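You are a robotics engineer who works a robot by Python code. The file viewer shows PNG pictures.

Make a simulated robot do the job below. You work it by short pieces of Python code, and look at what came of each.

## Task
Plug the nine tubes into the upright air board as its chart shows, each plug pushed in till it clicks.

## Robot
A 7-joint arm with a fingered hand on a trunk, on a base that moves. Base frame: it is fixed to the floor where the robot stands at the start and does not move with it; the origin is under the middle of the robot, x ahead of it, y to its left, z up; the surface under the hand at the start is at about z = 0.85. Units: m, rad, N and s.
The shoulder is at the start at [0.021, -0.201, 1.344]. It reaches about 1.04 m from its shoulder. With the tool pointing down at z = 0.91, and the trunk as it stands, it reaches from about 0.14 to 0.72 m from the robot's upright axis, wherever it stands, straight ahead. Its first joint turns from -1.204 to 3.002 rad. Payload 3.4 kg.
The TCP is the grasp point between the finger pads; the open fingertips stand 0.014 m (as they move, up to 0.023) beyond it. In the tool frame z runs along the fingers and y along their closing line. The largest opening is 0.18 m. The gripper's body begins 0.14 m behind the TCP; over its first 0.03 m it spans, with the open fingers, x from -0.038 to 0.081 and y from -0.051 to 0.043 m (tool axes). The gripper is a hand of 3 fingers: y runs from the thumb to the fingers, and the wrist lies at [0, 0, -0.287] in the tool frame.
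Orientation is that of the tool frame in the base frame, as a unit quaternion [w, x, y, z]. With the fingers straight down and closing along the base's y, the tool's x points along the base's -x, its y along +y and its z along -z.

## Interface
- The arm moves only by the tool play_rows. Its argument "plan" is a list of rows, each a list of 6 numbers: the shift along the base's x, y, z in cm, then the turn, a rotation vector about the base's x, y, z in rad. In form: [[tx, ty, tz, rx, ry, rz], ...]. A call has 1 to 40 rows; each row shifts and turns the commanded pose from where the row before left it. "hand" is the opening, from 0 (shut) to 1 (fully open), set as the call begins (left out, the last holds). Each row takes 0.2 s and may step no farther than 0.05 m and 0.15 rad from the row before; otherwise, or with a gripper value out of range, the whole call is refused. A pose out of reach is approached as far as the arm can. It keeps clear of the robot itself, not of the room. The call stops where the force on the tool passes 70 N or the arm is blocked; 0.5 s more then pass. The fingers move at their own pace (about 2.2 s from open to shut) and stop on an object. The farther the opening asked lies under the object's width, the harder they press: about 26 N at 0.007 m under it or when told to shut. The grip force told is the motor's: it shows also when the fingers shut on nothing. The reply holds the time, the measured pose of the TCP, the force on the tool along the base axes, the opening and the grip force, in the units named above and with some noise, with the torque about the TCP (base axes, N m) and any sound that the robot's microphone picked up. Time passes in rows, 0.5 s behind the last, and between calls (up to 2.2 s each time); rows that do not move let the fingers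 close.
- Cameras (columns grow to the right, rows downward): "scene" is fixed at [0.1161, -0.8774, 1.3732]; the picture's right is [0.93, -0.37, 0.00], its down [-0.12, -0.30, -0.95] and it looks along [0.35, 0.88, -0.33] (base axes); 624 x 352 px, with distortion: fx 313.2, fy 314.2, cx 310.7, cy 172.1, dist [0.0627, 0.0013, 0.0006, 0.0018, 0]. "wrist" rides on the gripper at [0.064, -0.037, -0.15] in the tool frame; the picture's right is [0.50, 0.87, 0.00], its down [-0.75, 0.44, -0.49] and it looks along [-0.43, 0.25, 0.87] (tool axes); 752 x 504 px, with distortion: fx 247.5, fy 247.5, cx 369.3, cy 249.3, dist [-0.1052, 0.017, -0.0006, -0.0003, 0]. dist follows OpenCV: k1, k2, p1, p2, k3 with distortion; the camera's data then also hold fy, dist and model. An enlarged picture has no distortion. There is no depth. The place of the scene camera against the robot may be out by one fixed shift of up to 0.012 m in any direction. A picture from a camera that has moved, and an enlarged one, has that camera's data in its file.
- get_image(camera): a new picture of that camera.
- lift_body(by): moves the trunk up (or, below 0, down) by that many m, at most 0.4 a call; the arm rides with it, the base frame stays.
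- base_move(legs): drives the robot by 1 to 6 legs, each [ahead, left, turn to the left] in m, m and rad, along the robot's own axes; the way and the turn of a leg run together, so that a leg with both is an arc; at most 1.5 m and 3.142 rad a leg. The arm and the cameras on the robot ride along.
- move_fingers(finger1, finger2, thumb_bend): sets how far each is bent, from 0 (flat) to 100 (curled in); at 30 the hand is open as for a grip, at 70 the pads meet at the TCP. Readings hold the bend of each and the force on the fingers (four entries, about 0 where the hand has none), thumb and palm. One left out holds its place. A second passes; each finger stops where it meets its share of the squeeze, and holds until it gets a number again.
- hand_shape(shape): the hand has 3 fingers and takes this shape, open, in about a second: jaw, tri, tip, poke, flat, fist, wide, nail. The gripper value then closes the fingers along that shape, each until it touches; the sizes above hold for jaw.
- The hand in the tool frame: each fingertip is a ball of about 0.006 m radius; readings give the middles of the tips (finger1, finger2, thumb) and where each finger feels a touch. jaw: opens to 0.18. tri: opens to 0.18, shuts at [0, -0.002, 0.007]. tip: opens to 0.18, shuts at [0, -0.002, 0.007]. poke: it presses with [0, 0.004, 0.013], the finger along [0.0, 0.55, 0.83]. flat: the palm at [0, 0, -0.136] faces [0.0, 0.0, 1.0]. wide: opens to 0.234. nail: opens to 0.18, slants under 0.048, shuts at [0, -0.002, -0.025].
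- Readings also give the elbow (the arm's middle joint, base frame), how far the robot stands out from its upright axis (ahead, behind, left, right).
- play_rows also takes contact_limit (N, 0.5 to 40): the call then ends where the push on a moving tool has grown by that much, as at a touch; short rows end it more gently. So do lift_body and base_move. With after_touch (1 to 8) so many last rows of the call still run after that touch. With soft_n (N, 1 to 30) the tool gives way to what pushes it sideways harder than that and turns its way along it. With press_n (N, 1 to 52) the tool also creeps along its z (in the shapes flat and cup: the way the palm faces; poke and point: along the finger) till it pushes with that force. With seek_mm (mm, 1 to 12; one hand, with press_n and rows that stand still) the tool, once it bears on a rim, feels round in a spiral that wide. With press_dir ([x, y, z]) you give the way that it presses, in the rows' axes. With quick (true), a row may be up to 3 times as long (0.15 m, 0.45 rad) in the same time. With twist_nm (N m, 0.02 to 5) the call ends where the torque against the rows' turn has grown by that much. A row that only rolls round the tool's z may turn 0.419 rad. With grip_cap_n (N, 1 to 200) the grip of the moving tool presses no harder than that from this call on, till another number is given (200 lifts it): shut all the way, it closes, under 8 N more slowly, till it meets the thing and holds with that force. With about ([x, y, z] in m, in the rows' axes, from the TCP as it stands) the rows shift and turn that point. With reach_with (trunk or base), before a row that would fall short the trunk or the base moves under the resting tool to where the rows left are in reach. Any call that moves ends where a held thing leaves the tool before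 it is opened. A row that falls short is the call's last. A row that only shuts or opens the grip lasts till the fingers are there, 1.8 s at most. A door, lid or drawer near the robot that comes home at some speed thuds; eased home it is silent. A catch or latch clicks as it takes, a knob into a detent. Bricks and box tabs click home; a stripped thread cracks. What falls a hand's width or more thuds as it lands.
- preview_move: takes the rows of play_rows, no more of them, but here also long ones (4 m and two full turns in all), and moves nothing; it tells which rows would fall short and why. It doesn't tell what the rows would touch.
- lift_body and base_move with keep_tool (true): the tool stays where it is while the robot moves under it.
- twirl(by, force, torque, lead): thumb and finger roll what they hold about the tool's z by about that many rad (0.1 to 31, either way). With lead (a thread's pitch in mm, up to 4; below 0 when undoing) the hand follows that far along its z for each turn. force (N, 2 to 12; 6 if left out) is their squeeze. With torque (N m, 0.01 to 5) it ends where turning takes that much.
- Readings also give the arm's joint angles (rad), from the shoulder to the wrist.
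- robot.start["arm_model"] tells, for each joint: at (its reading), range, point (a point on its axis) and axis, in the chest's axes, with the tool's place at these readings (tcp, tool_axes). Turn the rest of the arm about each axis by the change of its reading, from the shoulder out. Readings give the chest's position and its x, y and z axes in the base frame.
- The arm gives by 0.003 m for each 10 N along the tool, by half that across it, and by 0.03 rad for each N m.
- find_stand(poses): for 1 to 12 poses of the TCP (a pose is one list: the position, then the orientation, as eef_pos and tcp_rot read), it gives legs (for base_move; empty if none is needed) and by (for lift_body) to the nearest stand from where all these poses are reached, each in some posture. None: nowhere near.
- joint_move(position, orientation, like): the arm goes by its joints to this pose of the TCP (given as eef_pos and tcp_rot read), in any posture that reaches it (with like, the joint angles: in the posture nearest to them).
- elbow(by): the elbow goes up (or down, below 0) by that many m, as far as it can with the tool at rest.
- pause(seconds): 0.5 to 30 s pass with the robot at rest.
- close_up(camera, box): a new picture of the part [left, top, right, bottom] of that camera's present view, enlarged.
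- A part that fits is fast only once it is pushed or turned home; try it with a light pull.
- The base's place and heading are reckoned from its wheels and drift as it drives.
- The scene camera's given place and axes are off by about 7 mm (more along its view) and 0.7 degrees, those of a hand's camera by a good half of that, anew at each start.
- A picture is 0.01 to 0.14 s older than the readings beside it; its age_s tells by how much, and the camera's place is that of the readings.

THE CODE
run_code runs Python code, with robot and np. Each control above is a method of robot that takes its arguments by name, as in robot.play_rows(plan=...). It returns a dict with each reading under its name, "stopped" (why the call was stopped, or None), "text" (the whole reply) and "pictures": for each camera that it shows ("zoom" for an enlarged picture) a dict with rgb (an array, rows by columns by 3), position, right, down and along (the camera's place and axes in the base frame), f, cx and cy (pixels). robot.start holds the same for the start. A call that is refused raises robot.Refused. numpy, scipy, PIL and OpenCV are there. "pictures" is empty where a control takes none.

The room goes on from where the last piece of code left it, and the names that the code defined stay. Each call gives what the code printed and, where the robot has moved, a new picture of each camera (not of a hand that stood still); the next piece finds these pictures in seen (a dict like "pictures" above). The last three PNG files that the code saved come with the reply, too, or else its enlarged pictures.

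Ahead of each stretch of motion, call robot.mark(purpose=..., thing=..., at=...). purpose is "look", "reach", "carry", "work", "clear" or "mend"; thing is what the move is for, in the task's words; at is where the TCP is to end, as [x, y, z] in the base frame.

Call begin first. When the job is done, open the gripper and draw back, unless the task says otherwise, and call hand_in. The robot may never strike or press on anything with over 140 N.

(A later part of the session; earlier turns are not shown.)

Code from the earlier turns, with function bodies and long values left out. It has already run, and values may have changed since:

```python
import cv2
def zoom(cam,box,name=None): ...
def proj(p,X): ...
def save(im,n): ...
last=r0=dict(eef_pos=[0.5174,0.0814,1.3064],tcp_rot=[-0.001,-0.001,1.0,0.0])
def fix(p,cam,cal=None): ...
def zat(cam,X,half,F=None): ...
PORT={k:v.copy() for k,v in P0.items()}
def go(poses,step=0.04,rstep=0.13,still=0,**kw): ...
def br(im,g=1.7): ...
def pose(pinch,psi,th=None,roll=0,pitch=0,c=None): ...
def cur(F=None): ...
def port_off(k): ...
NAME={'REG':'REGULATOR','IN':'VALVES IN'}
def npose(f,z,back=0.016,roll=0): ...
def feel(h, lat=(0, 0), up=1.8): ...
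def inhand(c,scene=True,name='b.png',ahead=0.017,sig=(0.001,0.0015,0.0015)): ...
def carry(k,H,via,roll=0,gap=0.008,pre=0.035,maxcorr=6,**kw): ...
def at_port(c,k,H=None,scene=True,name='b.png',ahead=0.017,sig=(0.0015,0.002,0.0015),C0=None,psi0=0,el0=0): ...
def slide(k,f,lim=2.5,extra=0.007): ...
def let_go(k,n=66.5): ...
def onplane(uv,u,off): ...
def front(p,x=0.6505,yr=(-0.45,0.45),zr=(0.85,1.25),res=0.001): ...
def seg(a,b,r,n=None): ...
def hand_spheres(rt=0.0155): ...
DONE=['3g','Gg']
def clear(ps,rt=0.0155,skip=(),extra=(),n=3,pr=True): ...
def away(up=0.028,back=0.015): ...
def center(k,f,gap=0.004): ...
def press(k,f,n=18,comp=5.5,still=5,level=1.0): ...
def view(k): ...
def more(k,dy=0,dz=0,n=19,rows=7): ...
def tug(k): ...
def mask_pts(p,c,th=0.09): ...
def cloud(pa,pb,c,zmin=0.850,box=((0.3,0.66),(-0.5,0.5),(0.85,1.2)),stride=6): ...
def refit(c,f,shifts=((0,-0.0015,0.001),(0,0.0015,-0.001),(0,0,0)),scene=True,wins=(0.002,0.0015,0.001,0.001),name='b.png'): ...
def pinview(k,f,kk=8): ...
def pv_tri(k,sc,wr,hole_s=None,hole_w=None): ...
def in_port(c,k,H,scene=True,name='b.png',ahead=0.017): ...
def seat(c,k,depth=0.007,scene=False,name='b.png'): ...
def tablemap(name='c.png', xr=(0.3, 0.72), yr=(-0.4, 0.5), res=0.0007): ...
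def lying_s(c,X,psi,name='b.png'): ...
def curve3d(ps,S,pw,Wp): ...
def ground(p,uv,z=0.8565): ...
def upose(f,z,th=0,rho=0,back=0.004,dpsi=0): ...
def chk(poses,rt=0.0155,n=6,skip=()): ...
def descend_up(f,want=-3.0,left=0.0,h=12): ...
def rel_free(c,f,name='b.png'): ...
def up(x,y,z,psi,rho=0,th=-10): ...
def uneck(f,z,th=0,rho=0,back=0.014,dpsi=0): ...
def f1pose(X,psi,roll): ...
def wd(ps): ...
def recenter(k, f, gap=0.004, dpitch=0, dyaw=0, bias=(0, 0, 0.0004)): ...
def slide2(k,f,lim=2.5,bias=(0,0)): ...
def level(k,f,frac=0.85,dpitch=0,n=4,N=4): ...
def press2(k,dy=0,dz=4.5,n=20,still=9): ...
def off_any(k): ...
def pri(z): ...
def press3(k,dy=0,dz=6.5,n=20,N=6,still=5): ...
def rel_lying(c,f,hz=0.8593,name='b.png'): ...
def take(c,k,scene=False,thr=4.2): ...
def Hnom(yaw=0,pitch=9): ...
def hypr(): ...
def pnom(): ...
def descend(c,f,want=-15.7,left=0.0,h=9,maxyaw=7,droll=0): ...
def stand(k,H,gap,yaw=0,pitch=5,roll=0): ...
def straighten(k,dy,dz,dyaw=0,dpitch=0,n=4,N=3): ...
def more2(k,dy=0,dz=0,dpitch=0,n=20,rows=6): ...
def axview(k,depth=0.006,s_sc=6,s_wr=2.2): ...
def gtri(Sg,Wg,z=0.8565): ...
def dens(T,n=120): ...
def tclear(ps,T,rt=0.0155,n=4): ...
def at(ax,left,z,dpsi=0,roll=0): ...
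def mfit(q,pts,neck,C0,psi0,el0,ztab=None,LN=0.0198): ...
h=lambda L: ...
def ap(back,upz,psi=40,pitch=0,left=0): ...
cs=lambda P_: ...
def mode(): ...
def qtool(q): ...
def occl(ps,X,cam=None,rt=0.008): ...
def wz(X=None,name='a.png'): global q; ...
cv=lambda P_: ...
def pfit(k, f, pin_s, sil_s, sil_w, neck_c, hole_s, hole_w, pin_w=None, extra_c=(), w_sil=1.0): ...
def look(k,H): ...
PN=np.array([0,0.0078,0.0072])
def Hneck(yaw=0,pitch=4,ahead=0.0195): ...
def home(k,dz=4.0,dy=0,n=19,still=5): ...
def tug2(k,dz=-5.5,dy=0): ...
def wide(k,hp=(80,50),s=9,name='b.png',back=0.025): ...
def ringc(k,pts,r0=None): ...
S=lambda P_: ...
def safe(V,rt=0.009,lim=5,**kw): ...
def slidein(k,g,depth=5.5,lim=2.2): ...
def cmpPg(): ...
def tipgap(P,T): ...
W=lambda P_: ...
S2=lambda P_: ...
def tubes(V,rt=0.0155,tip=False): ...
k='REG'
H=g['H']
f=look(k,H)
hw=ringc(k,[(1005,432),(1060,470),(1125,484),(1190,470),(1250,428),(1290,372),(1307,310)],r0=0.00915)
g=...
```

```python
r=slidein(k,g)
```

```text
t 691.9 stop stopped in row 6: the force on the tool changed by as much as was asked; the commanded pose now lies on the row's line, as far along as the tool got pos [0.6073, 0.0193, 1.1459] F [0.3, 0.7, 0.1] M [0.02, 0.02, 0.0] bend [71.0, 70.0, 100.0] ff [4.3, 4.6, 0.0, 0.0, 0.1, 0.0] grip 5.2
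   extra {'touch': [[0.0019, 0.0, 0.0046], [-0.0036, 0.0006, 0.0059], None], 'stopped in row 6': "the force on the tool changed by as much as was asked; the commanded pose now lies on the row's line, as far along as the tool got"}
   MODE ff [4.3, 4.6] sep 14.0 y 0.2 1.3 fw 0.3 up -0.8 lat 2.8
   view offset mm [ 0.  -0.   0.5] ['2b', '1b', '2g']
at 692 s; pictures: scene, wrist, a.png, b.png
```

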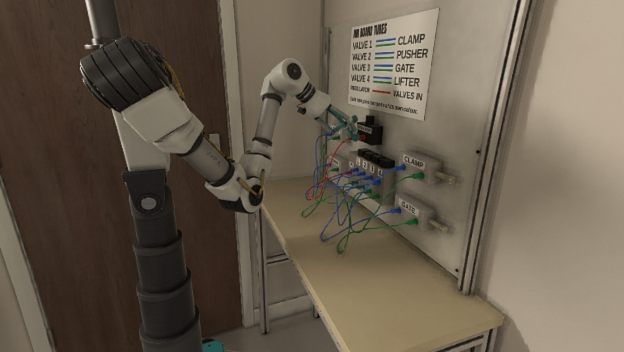

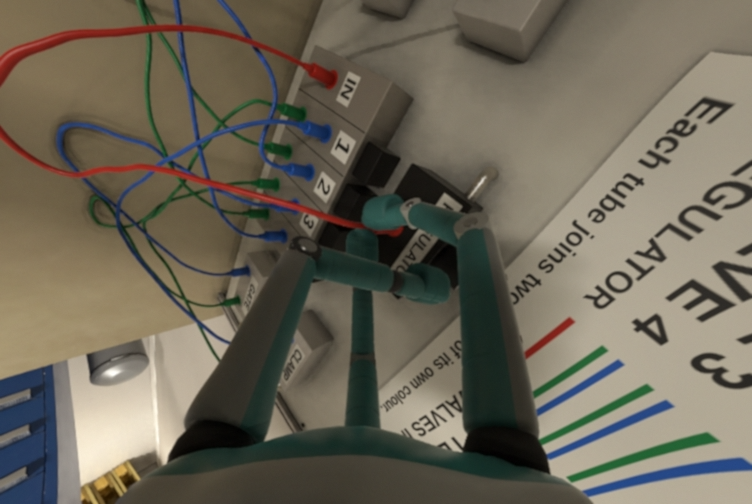

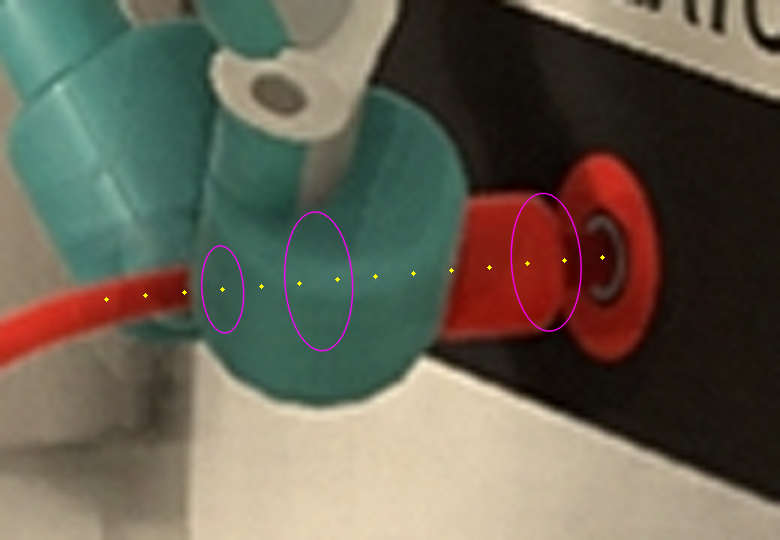

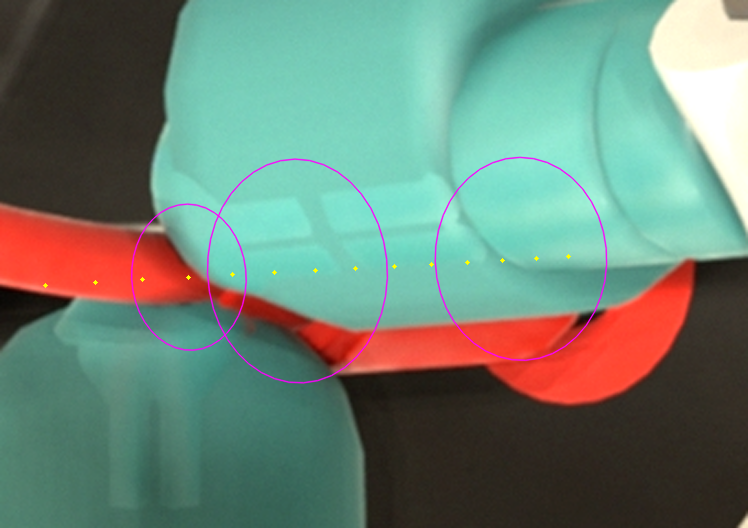

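```python
h=home(k,dz=3.5,dy=0)
```

```text
t 694.7 stop None pos [0.6221, 0.0204, 1.1505] F [-10.29, 0.21, -0.39] M [-0.02, 0.06, -0.03] bend [72.0, 71.0, 100.0] ff [6.8, 8.7, 0.1, 0.0, 0.1, 0.0] grip 7.8
   extra {'touch': [[0.0003, -0.0049, 0.0054], [-0.0065, -0.0047, 0.0072], None], 'heard': 'snap'}
   MODE ff [6.8, 8.7] sep 13.9 y -5.5 -6.8 fw 3.5 up -1.2 lat 3.4
   HEARD snap [-31.1  -0.6   2. ]
   view offset mm [0.  0.4 1. ] ['2b', '1b', 'IN', '2g']
at 695 s; pictures: scene, wrist, a.png, b.png
```

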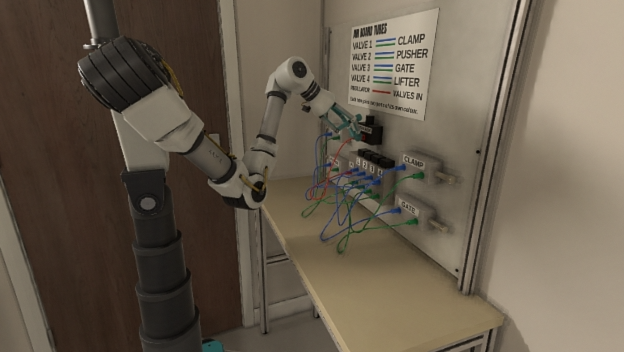

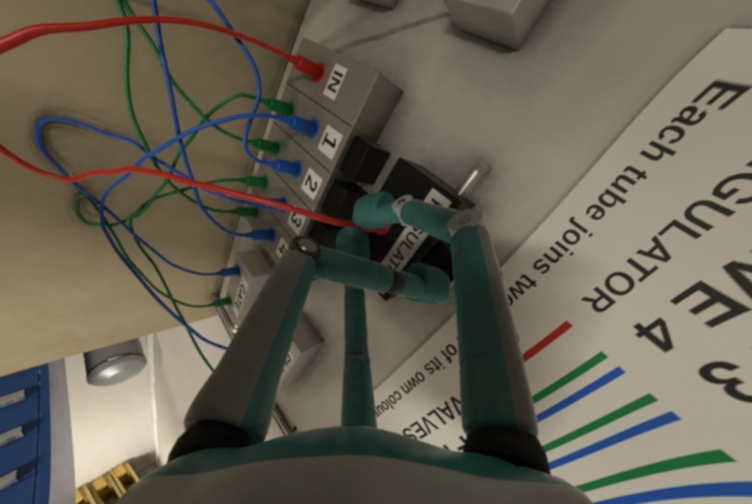

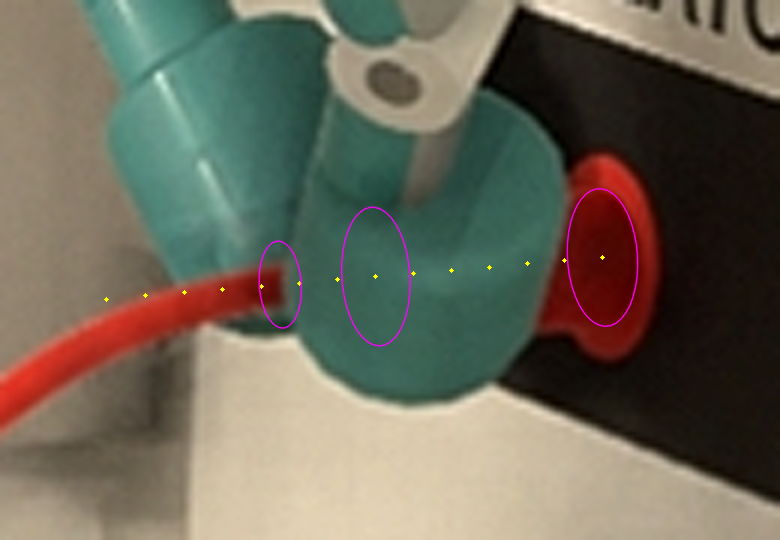

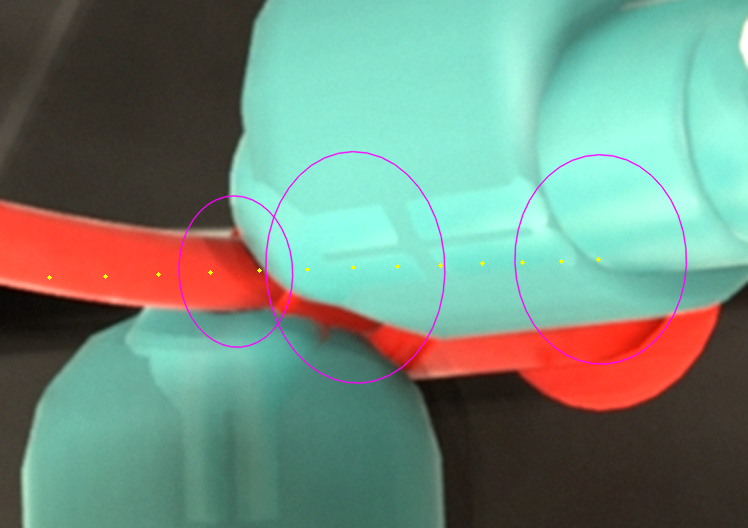

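```python
tug2(k); mode(); axview(k,0.010)
```

```text
t 696.2 stop None pos [0.6083, 0.0196, 1.1429] F [3.9, 0.15, 0.36] M [-0.01, -0.05, 0.03] bend [71.0, 69.0, 100.0] ff [2.2, 1.6, 0.0, 0.1, 0.0, 0.1] grip 2.0
   extra {'touch': [[0.0011, 0.0038, 0.0092], [-0.004, 0.004, 0.0082], None]}
   pinch-port [-34.4  -1.9   0.5]
   MODE ff [2.2, 1.6] sep 14.5 y 3.5 3.2 fw 2.9 up -1.7 lat 2.5
   view offset mm [0.  0.2 1.1] ['2b', '1b', 'IN', '2g']
at 696 s; pictures: scene, wrist, a.png, b.png
```

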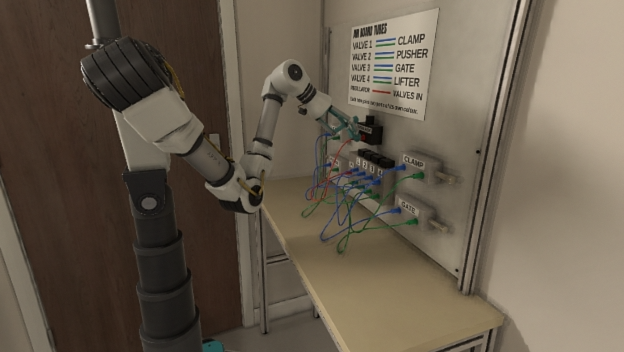

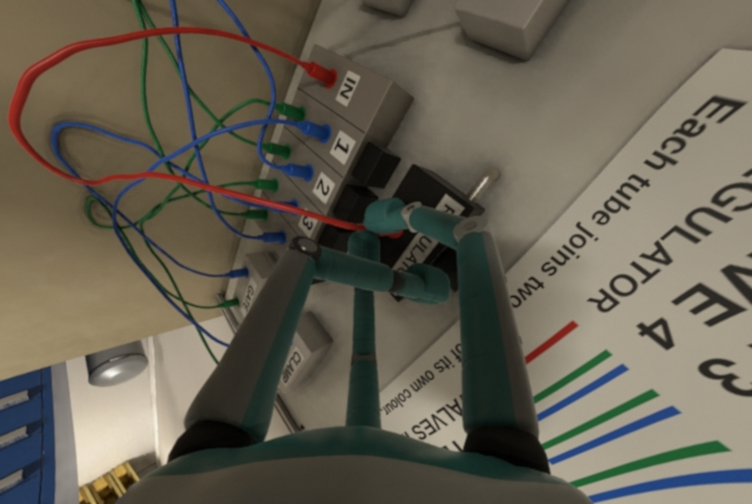

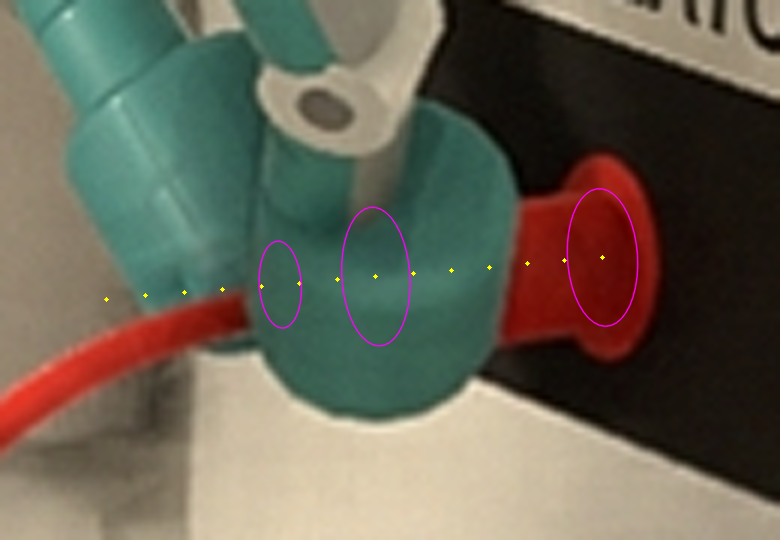

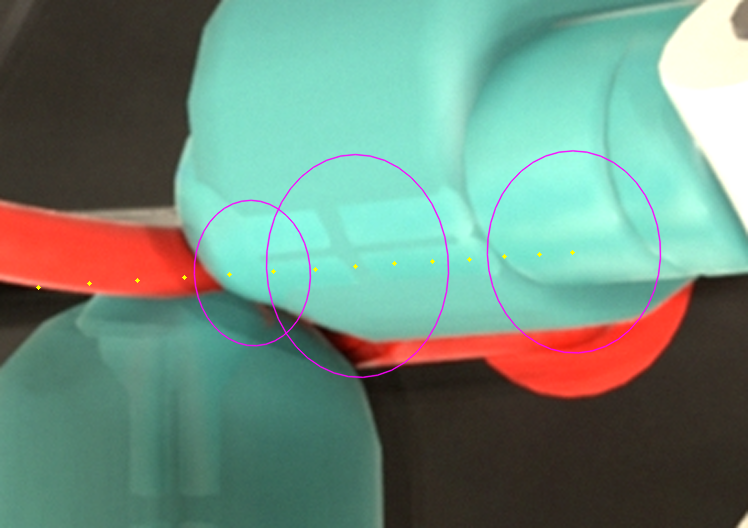

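```python
let_go(k); DONE.append(k)
p,R=cur(); X0=p+R@PN; print(X0, wd((p,R)), last['joint angles'])
V=[(p+[-0.001,0,0.020],R), pose(X0+[-0.04,0.01,0.05],-8,pitch=0,c=PN), pose(X0+[-0.12,0.06,0.08],-20,pitch=0,c=PN), pose(X0+[-0.20,0.12,0.09],-30,pitch=0,c=PN)]
safe(V,rt=0.0155,skip=(k,)); tubes(V)
```

```text
t 697.4 stop None pos [0.6087, 0.0196, 1.1438] F [0.73, 0.08, -0.09] M [-0.02, -0.01, -0.02] bend [66.0, 66.0, 100.0] ff [0.1, 0.0, 0.1, 0.0, 0.0, 0.0] grip 0.1
[0.6192 0.0192 1.1442] 0.442 [0.517, -0.284, -0.649, 1.984, -0.468, -1.869, 0.469]
   clearance per leg [20, 27, 71, 155] | every row is in reach
   [0.618 0.019 1.164] wd 0.442 (125, 'B1', 'f1dist')
   [0.579 0.029 1.194] wd 0.425 (150, 'B1', 'f1dist')
   [0.499 0.079 1.224] wd 0.451 (165, 'Lg', 'f1thim')
   [0.419 0.139 1.234] wd 0.504 (185, 'Lg', 'f1thim')
at 697 s; pictures: scene, wrist
```

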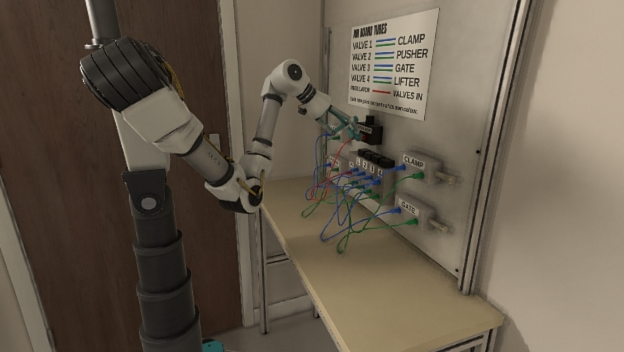

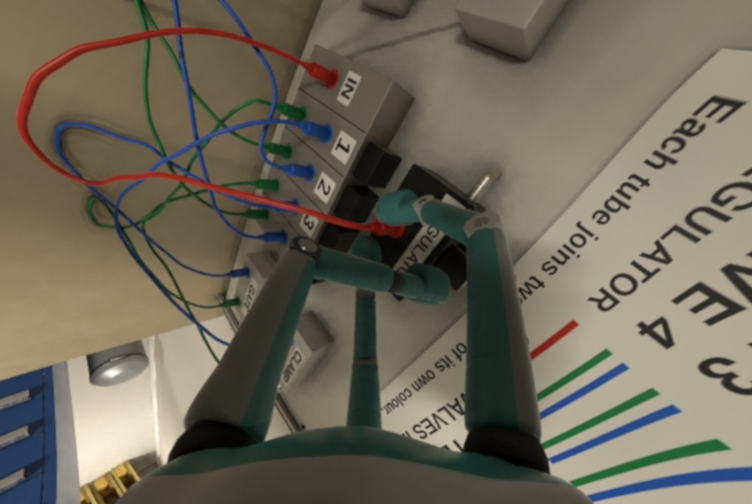

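```python
def wproj(ps,X):
    p_,R_=ps; c=p_+R_@np.array([0.064,-0.037,-0.15]); r_=R_@np.array([0.5,0.87,0]); d_=R_@np.array([-0.75,0.44,-0.49]); a_=R_@np.array([-0.43,0.25,0.87])
    v=X-c; x,y=v@r_/(v@a_),v@d_/(v@a_); r2=x*x+y*y; s=1-0.1052*r2+0.017*r2*r2
    return int(369+247.5*x*s),int(249+247.5*y*s),round(float(np.linalg.norm(v)),2)
for X,yaw,pit in [((0.50,0.08,1.21),-15,0),((0.47,0.08,1.19),-15,0),((0.46,0.10,1.20),-20,0)]:
    ps=pose(np.array(X),yaw,pitch=pit,c=PN); print(X,yaw,wd(ps),{k_:wproj(ps,PORT[k_]) for k_ in ['Pb','Pg','Lb','Lg','IN','REG','1g','4g','Cb','Cg','Gb','Gg']})
print({k_:PORT[k_].round(3).tolist() for k_ in PORT})
print(R.round(2))
```

```text
(0.5, 0.08, 1.21) -15 0.431 {'Pb': (380, -44, 0.42), 'Pg': (360, 25, 0.41), 'Lb': (476, -24, 0.34), 'Lg': (440, 57, 0.33), 'IN': (348, 113, 0.4), 'REG': (398, 210, 0.35), '1g': (330, 136, 0.43), '4g': (313, 204, 0.49), 'Cb': (340, 286, 0.5), 'Cg': (331, 305, 0.56), 'Gb': (303, 244, 0.56), 'Gg': (298, 265, 0.61)}
(0.47, 0.08, 1.19) -15 0.412 {'Pb': (408, -28, 0.43), 'Pg': (386, 36, 0.42), 'Lb': (504, -3, 0.35), 'Lg': (466, 71, 0.34), 'IN': (370, 121, 0.41), 'REG': (420, 214, 0.37), '1g': (351, 142, 0.44), '4g': (331, 207, 0.5), 'Cb': (357, 287, 0.51), 'Cg': (347, 306, 0.57), 'Gb': (319, 246, 0.57), 'Gg': (313, 267, 0.62)}
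(0.46, 0.1, 1.2) -20 0.444 {'Pb': (398, -28, 0.43), 'Pg': (380, 38, 0.43), 'Lb': (491, -3, 0.35), 'Lg': (458, 71, 0.35), 'IN': (370, 120, 0.43), 'REG': (420, 210, 0.38), '1g': (353, 141, 0.46), '4g': (337, 203, 0.52), 'Cb': (365, 278, 0.54), 'Cg': (357, 296, 0.6), 'Gb': (329, 240, 0.59), 'Gg': (324, 259, 0.64)}
{'REG': [0.65, 0.019, 1.141], 'IN': [0.65, 0.091, 0.998], '1b': [0.65, 0.044, 1.022], '2b': [0.65, -0.001, 1.022], '3b': [0.65, -0.046, 1.022], '4b': [0.651, -0.091, 1.022], '1g': [0.65, 0.044, 0.974], '2g': [0.65, -0.001, 0.974], '3g': [0.65, -0.046, 0.974], '4g': [0.65, -0.091, 0.974], 'Lb': [0.649, 0.269, 1.104], 'Lg': [0.649, 0.197, 1.104], 'Pb': [0.649, 0.269, 0.974], 'Pg': [0.649, 0.198, 0.974], 'Cb': [0.651, -0.2, 1.104], 'Cg': [0.651, -0.272, 1.104], 'Gb': [0.651, -0.2, 0.974], 'Gg': [0.651, -0.272, 0.974]}
[[ 0.04  0.67  0.74]
 [ 1.   -0.03 -0.03]
 [-0.    0.74 -0.67]]
at 697 s; pictures: none, as the robot has not moved
```

```python
for X,yaw,pit in [((0.47,0.15,1.21),-15,0),((0.45,0.16,1.21),-15,0),((0.44,0.14,1.21),-10,0)]:
    ps=pose(np.array(X),yaw,pitch=pit,c=PN); print(X,yaw,wd(ps),{k_:wproj(ps,PORT[k_])[:2] for k_ in ['Pb','Pg','Lb','Lg','IN','REG','1g','4g','Cb','Cg','Gb','Gg']})
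p,R=cur()
V=[(p+[-0.001,0,0.020],R), pose(X0+[-0.035,0.008,0.05],-4,pitch=1,c=PN), pose(np.array([0.525,0.07,1.215]),-9,pitch=0,c=PN)]
V2=[pose(np.array([0.45,0.15,1.22]),-15,pitch=0,c=PN)]
safe(V+V2,rt=0.0155,skip=(k,)); tubes(V+V2)
```

```text
(0.47, 0.15, 1.21) -15 0.474 {'Pb': (376, 31), 'Pg': (359, 84), 'Lb': (453, 62), 'Lg': (425, 122), 'IN': (348, 156), 'REG': (391, 240), '1g': (333, 173), '4g': (318, 228), 'Cb': (342, 299), 'Cg': (334, 316), 'Gb': (309, 261), 'Gg': (304, 279)}
(0.45, 0.16, 1.21) -15 0.473 {'Pb': (382, 43), 'Pg': (366, 93), 'Lb': (456, 75), 'Lg': (429, 130), 'IN': (355, 161), 'REG': (396, 242), '1g': (340, 177), '4g': (324, 229), 'Cb': (347, 298), 'Cg': (339, 314), 'Gb': (314, 261), 'Gg': (309, 279)}
(0.44, 0.14, 1.21) -10 0.432 {'Pb': (391, 46), 'Pg': (372, 94), 'Lb': (463, 78), 'Lg': (434, 130), 'IN': (357, 160), 'REG': (396, 241), '1g': (340, 176), '4g': (320, 229), 'Cb': (341, 301), 'Cg': (331, 318), 'Gb': (308, 263), 'Gg': (301, 281)}
   clearance per leg [20, 26, 64, 130] | every row is in reach
   [0.618 0.019 1.164] wd 0.442 (125, 'B1', 'f1dist')
   [0.584 0.027 1.194] wd 0.419 (150, 'B1', 'f1dist')
   [0.525 0.07  1.215] wd 0.419 (163, 'Lg', 'f1thim')
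   [0.45 0.15 1.22] wd 0.465 (162, 'Lg', 'f1thim')
at 697 s; pictures: scene, wrist
```

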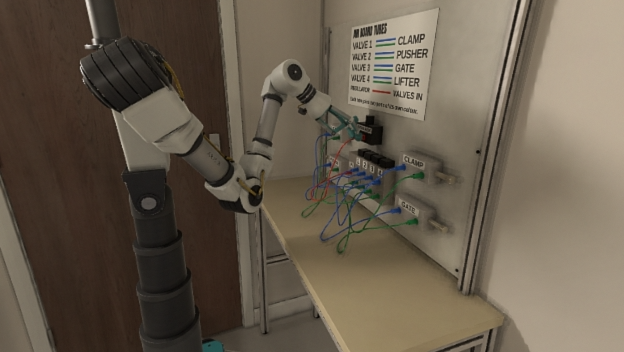

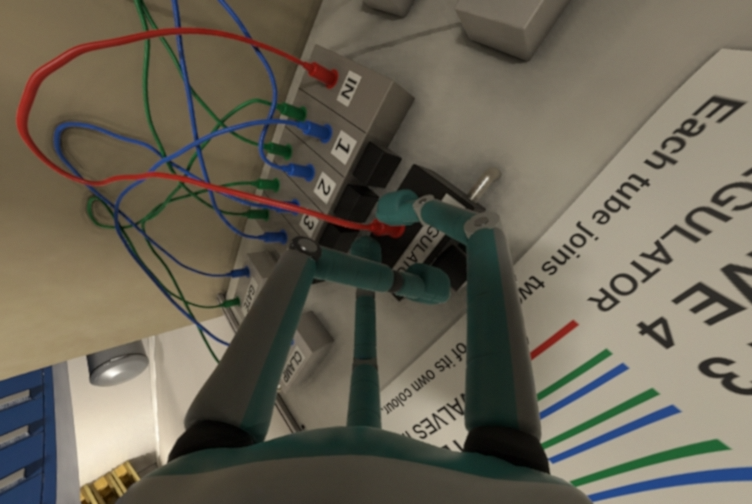

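```python
robot.mark(purpose='clear',thing='red plug in the REGULATOR port',at=[float(x) for x in V2[-1][0]])
r=go(V,step=0.03)
if not r['stopped']:
    r=go(V2,step=0.018,hand=1.0)
```

```text
t 702.0 stop None pos [0.5157, 0.072, 1.2153] F [0.4, -0.3, -0.7] M [0.05, -0.03, -0.01] bend [66.0, 66.0, 100.0] ff [0.0, 0.1, 0.1, 0.0, 0.0, 0.0] grip 0.0
   err mm [0.4 1.1 0.9] deg [ 0.27 -0.47 -0.08] q [1.986, 0.18, -1.824, 2.313, 1.08, -1.744, 2.283]
t 704.2 stop None pos [0.4399, 0.1507, 1.2187] F [0.1, -0.4, -0.3] M [0.01, 0.0, 0.03] bend [30.0, 30.0, 30.0] ff [0.1, 0.1, 0.0, 0.0, 0.1, 0.1] grip 0.2
   err mm [ 0.3 -2.   0.5] deg [-0.26  0.22 -0.1 ] q [2.185, -0.159, -1.772, 2.175, 1.426, -1.723, 2.534]
at 704 s; pictures: scene, wrist
```

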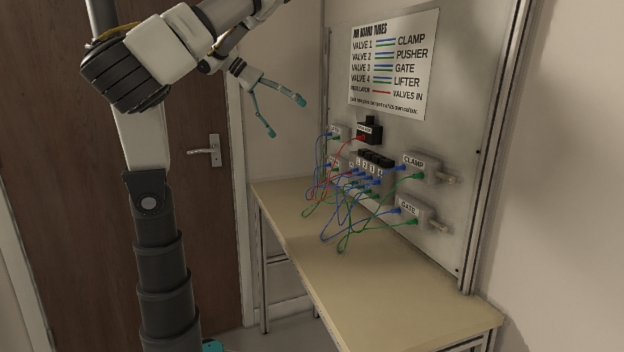

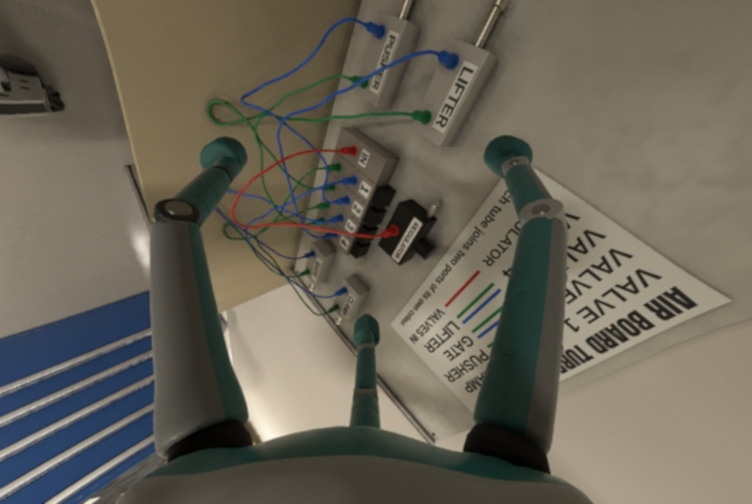

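```python
def sheet(cam,keys,name,hp=(60,45),s=3,cols=6,rad=0.025):
    tiles=[]
    for k_ in keys:
        X=PORT[k_]-[0.012,0,0]
        p_=fix(zat(cam,X,rad),cam); im=br(p_['rgb'],1.8); u,v=proj(p_,X)[0].astype(int)
        im=cv2.copyMakeBorder(im,200,200,200,200,cv2.BORDER_CONSTANT); u+=200; v+=200
        c_=cv2.resize(im[v-hp[1]:v+hp[1],u-hp[0]:u+hp[0]],None,fx=s,fy=s,interpolation=cv2.INTER_CUBIC)
        c_=np.ascontiguousarray(c_); cv2.putText(c_,k_,(5,22),cv2.FONT_HERSHEY_SIMPLEX,0.8,(255,255,0),2); tiles.append(c_)
    while len(tiles)%cols: tiles.append(np.zeros_like(tiles[0]))
    save(np.vstack([np.hstack(tiles[i:i+cols]) for i in range(0,len(tiles),cols)]),name)
ks=['Lb','Lg','Pb','Pg','IN','REG','1b','2b','3b','4b','Cb','Cg','1g','2g','3g','4g','Gb','Gg']
sheet('scene',ks,'a.png',hp=(45,36),s=3)
sheet('wrist',ks,'b.png',hp=(68,54),s=2)
pz=zoom('scene',[290,105,470,265]); save(cv2.resize(br(pz['rgb'],1.6),None,fx=2.5,fy=2.5,interpolation=cv2.INTER_CUBIC),'c.png')
```

```text
at 704 s; pictures: a.png, b.png, c.png
```

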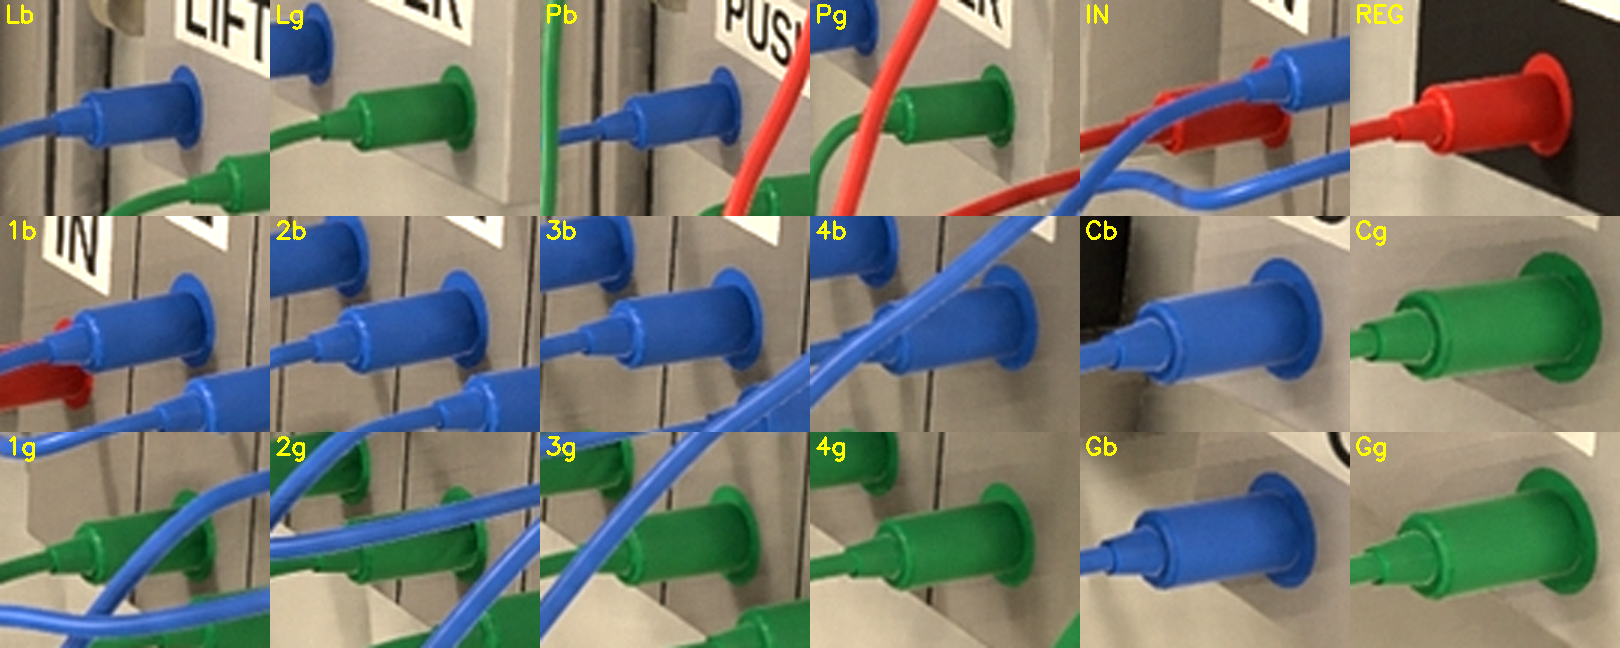

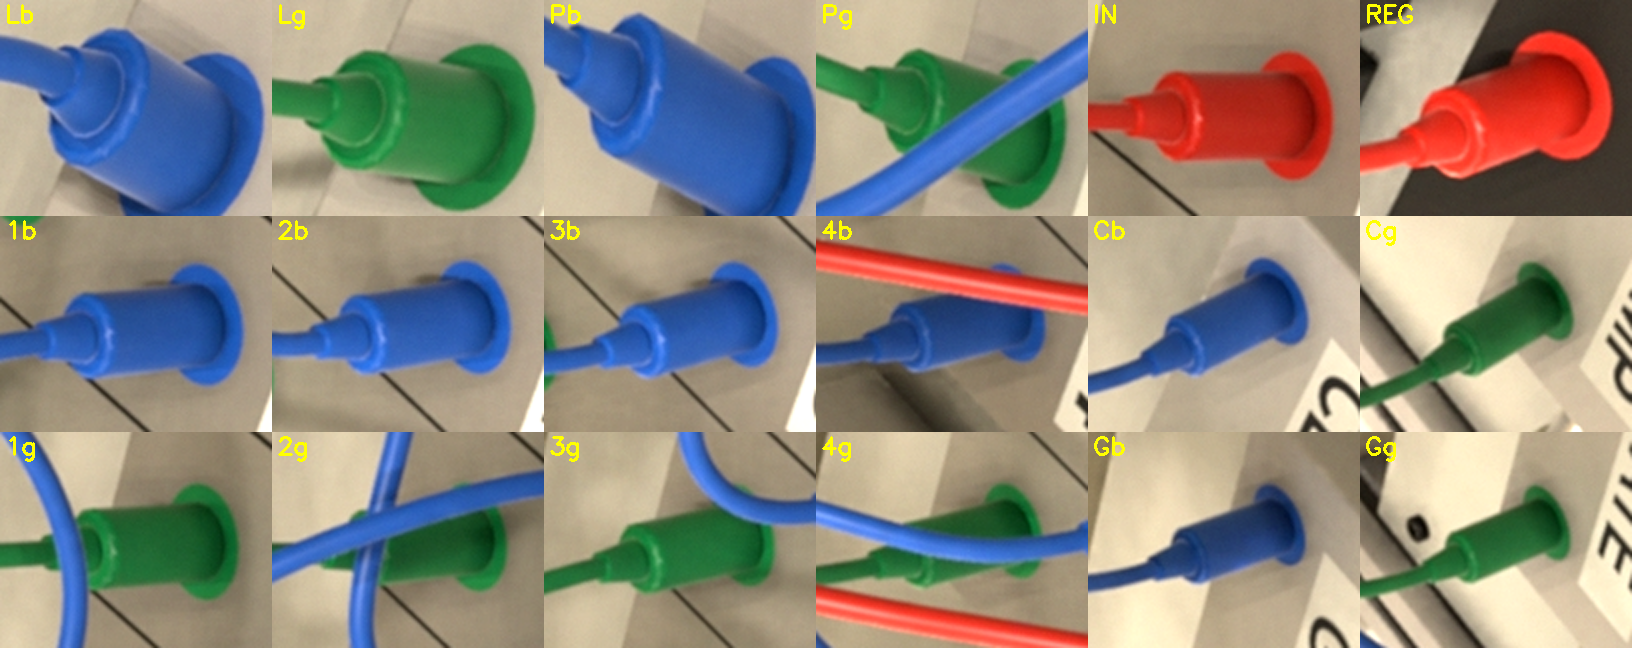

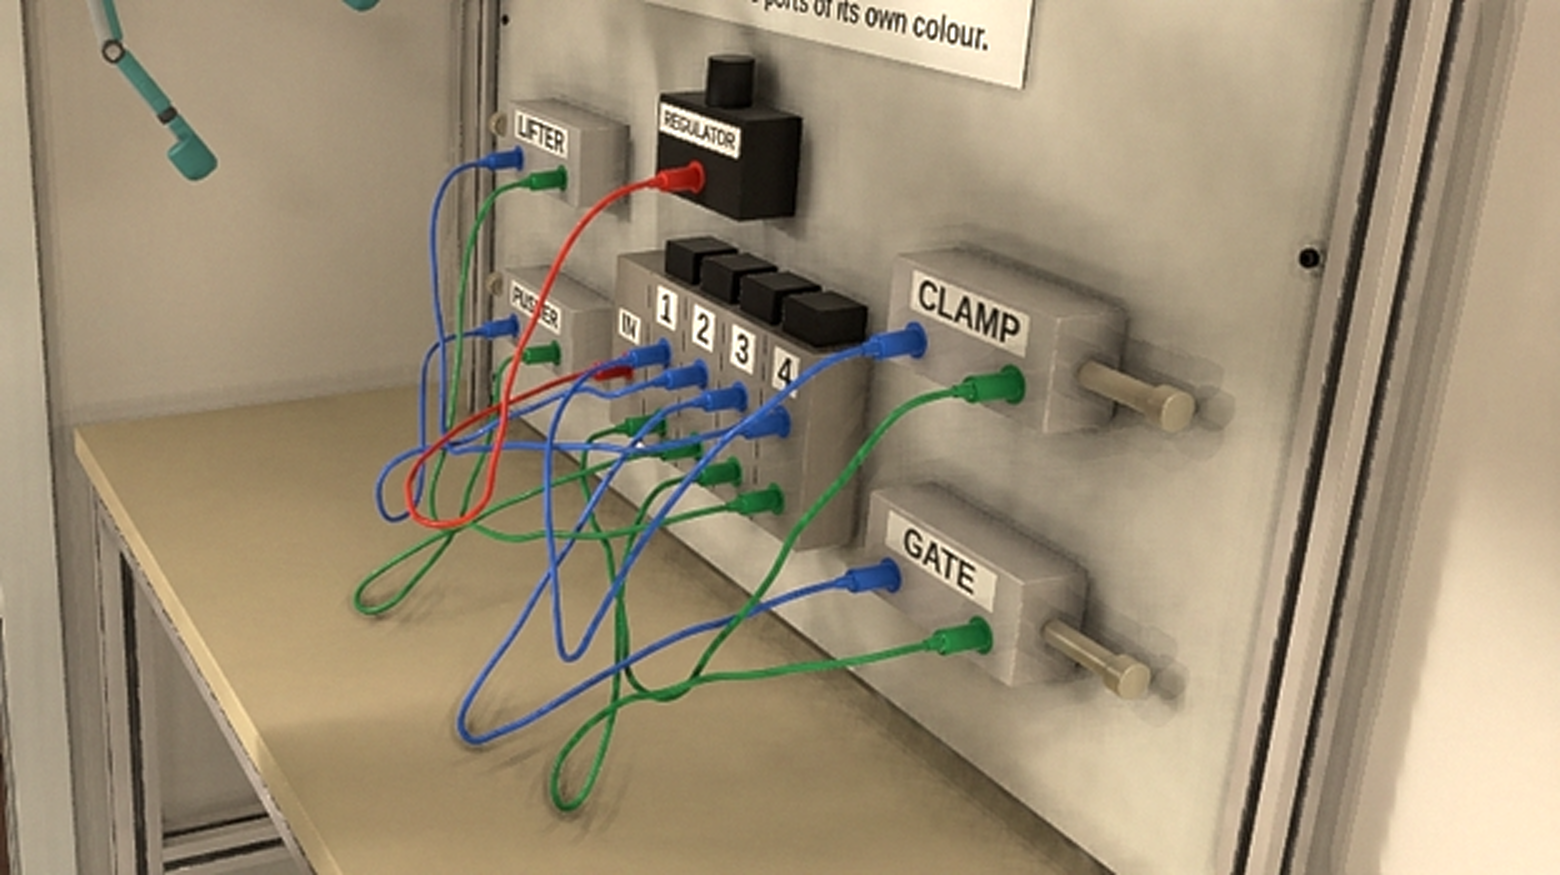

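```python
tiles=[]
for k_ in ['Pg','Lg','Pb','Lb','4g','Gg']:
    X=PORT[k_]-[0.012,0,0]; p_=fix(zat('scene',X,0.02),'scene'); im=br(p_['rgb'],1.8); u,v=proj(p_,X)[0].astype(int); hp=(38,26); s=7; u0,v0=u-hp[0],v-hp[1]
    c_=np.ascontiguousarray(cv2.resize(im[v0:v0+2*hp[1],u0:u0+2*hp[0]],None,fx=s,fy=s,interpolation=cv2.INTER_CUBIC))
    P=lambda X:(proj(p_,X)[0]-[u0,v0]+0.5)*s-0.5
    for t,r_ in ((0,0.00915),(0.024,0.0064)):
        cc=np.array([P(PORT[k_]+[-t,r_*np.cos(a),r_*np.sin(a)]) for a in np.linspace(0,2*np.pi,24)])
        for x in cc: cv2.circle(c_,tuple(np.round(x).astype(int).tolist()),1,(255,0,255),-1)
    cv2.putText(c_,k_+' %.1f px/mm'%np.linalg.norm(P(PORT[k_])-P(PORT[k_]-[0.001,0,0])),(5,22),cv2.FONT_HERSHEY_SIMPLEX,0.7,(255,255,0),2); tiles.append(c_)
save(np.vstack([np.hstack(tiles[:3]),np.hstack(tiles[3:])]),'a.png')
pz=zoom('scene',[300,5,500,125]); save(cv2.resize(br(pz['rgb'],1.4),None,fx=1.8,fy=1.8,interpolation=cv2.INTER_CUBIC),'b.png')
pz=zoom('wrist',[190,10,490,330]); save(cv2.resize(br(pz['rgb'],1.6),None,fx=2,fy=2,interpolation=cv2.INTER_CUBIC),'c.png')
```

```text
at 704 s; pictures: a.png, b.png, c.png
```

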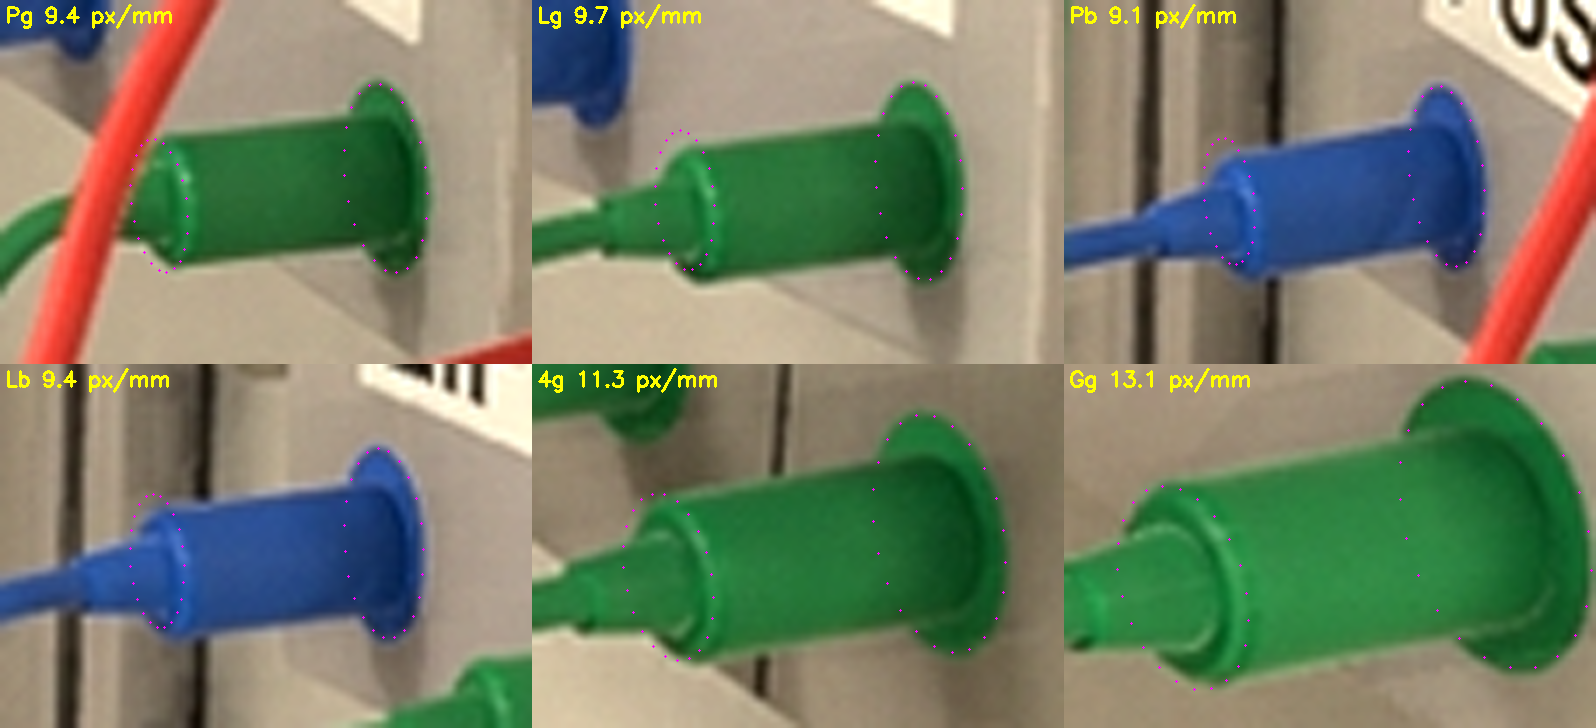

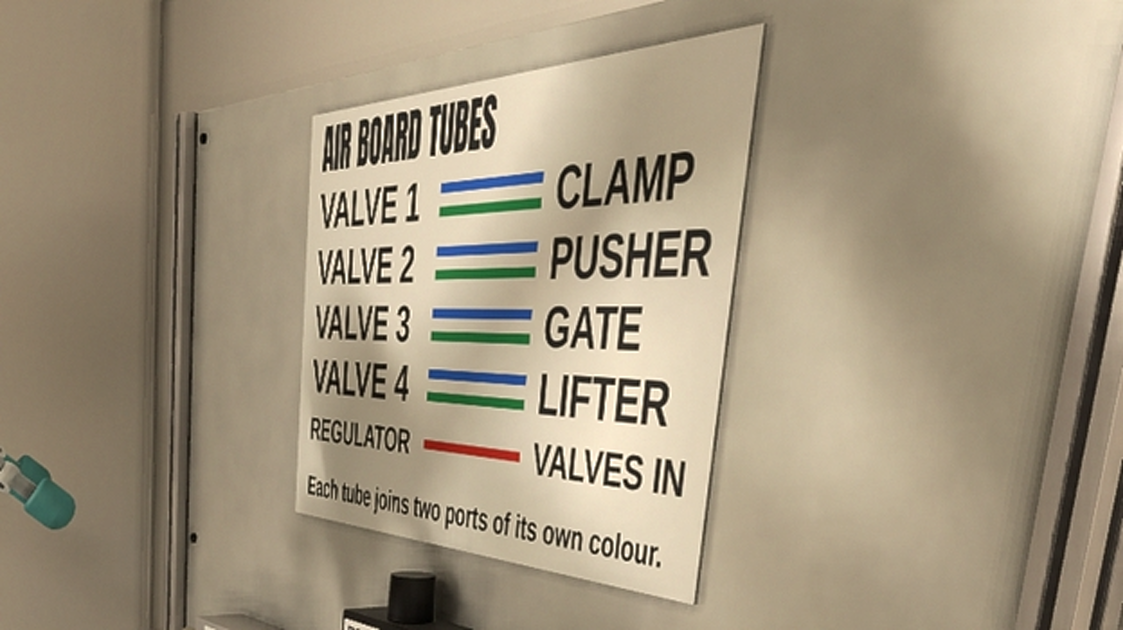

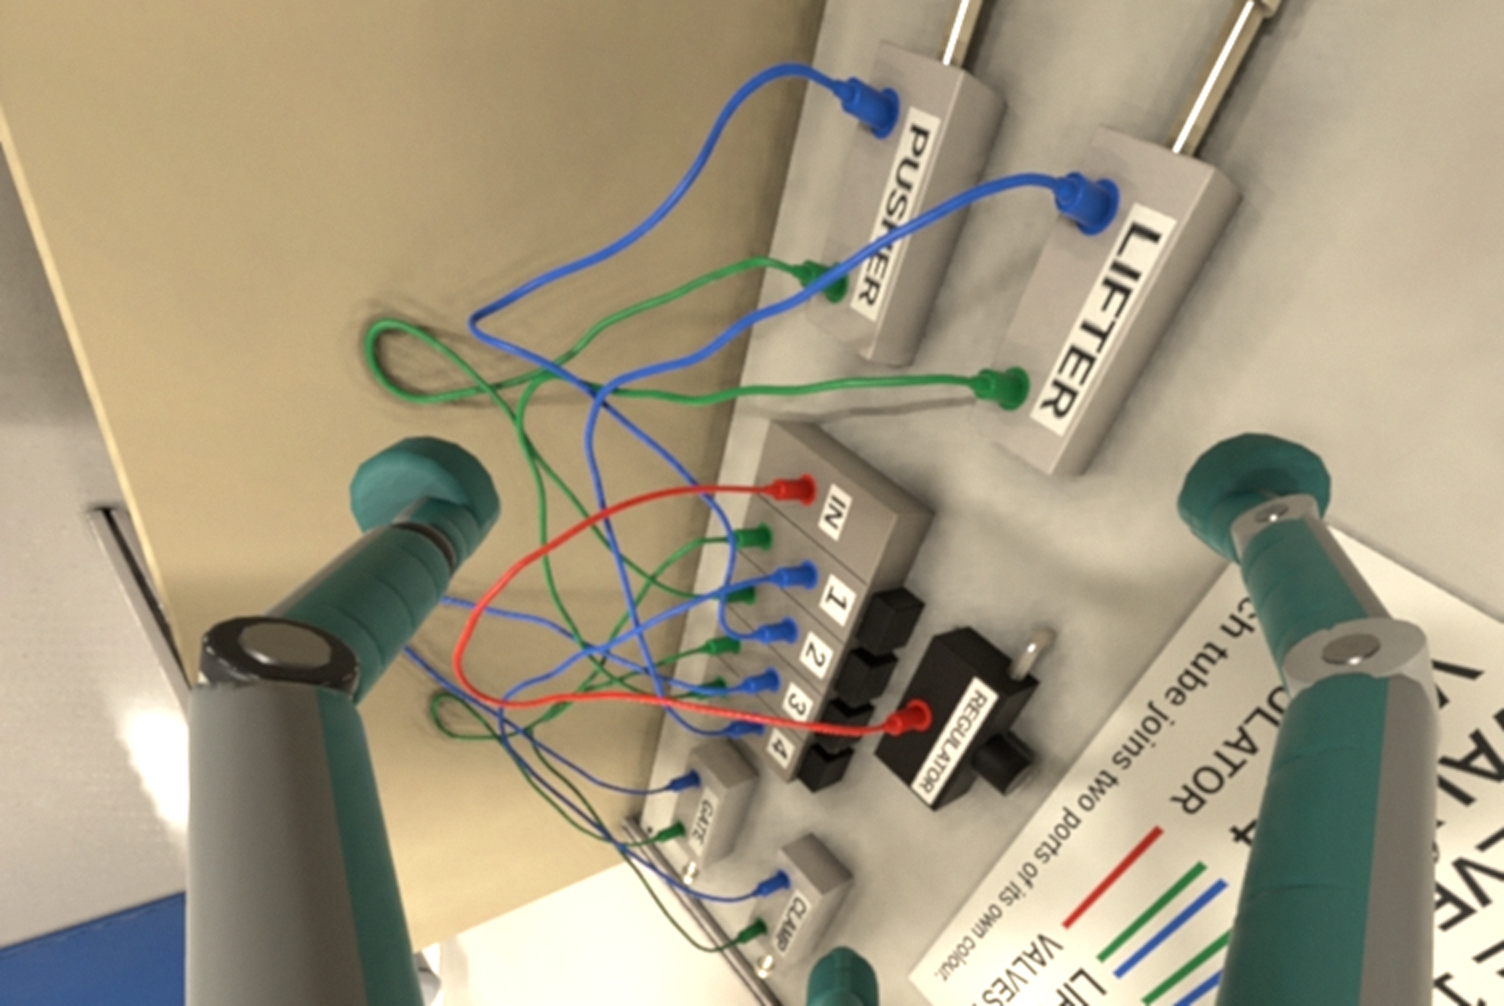

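Request:
hand_in()

```text
Handed in.
```

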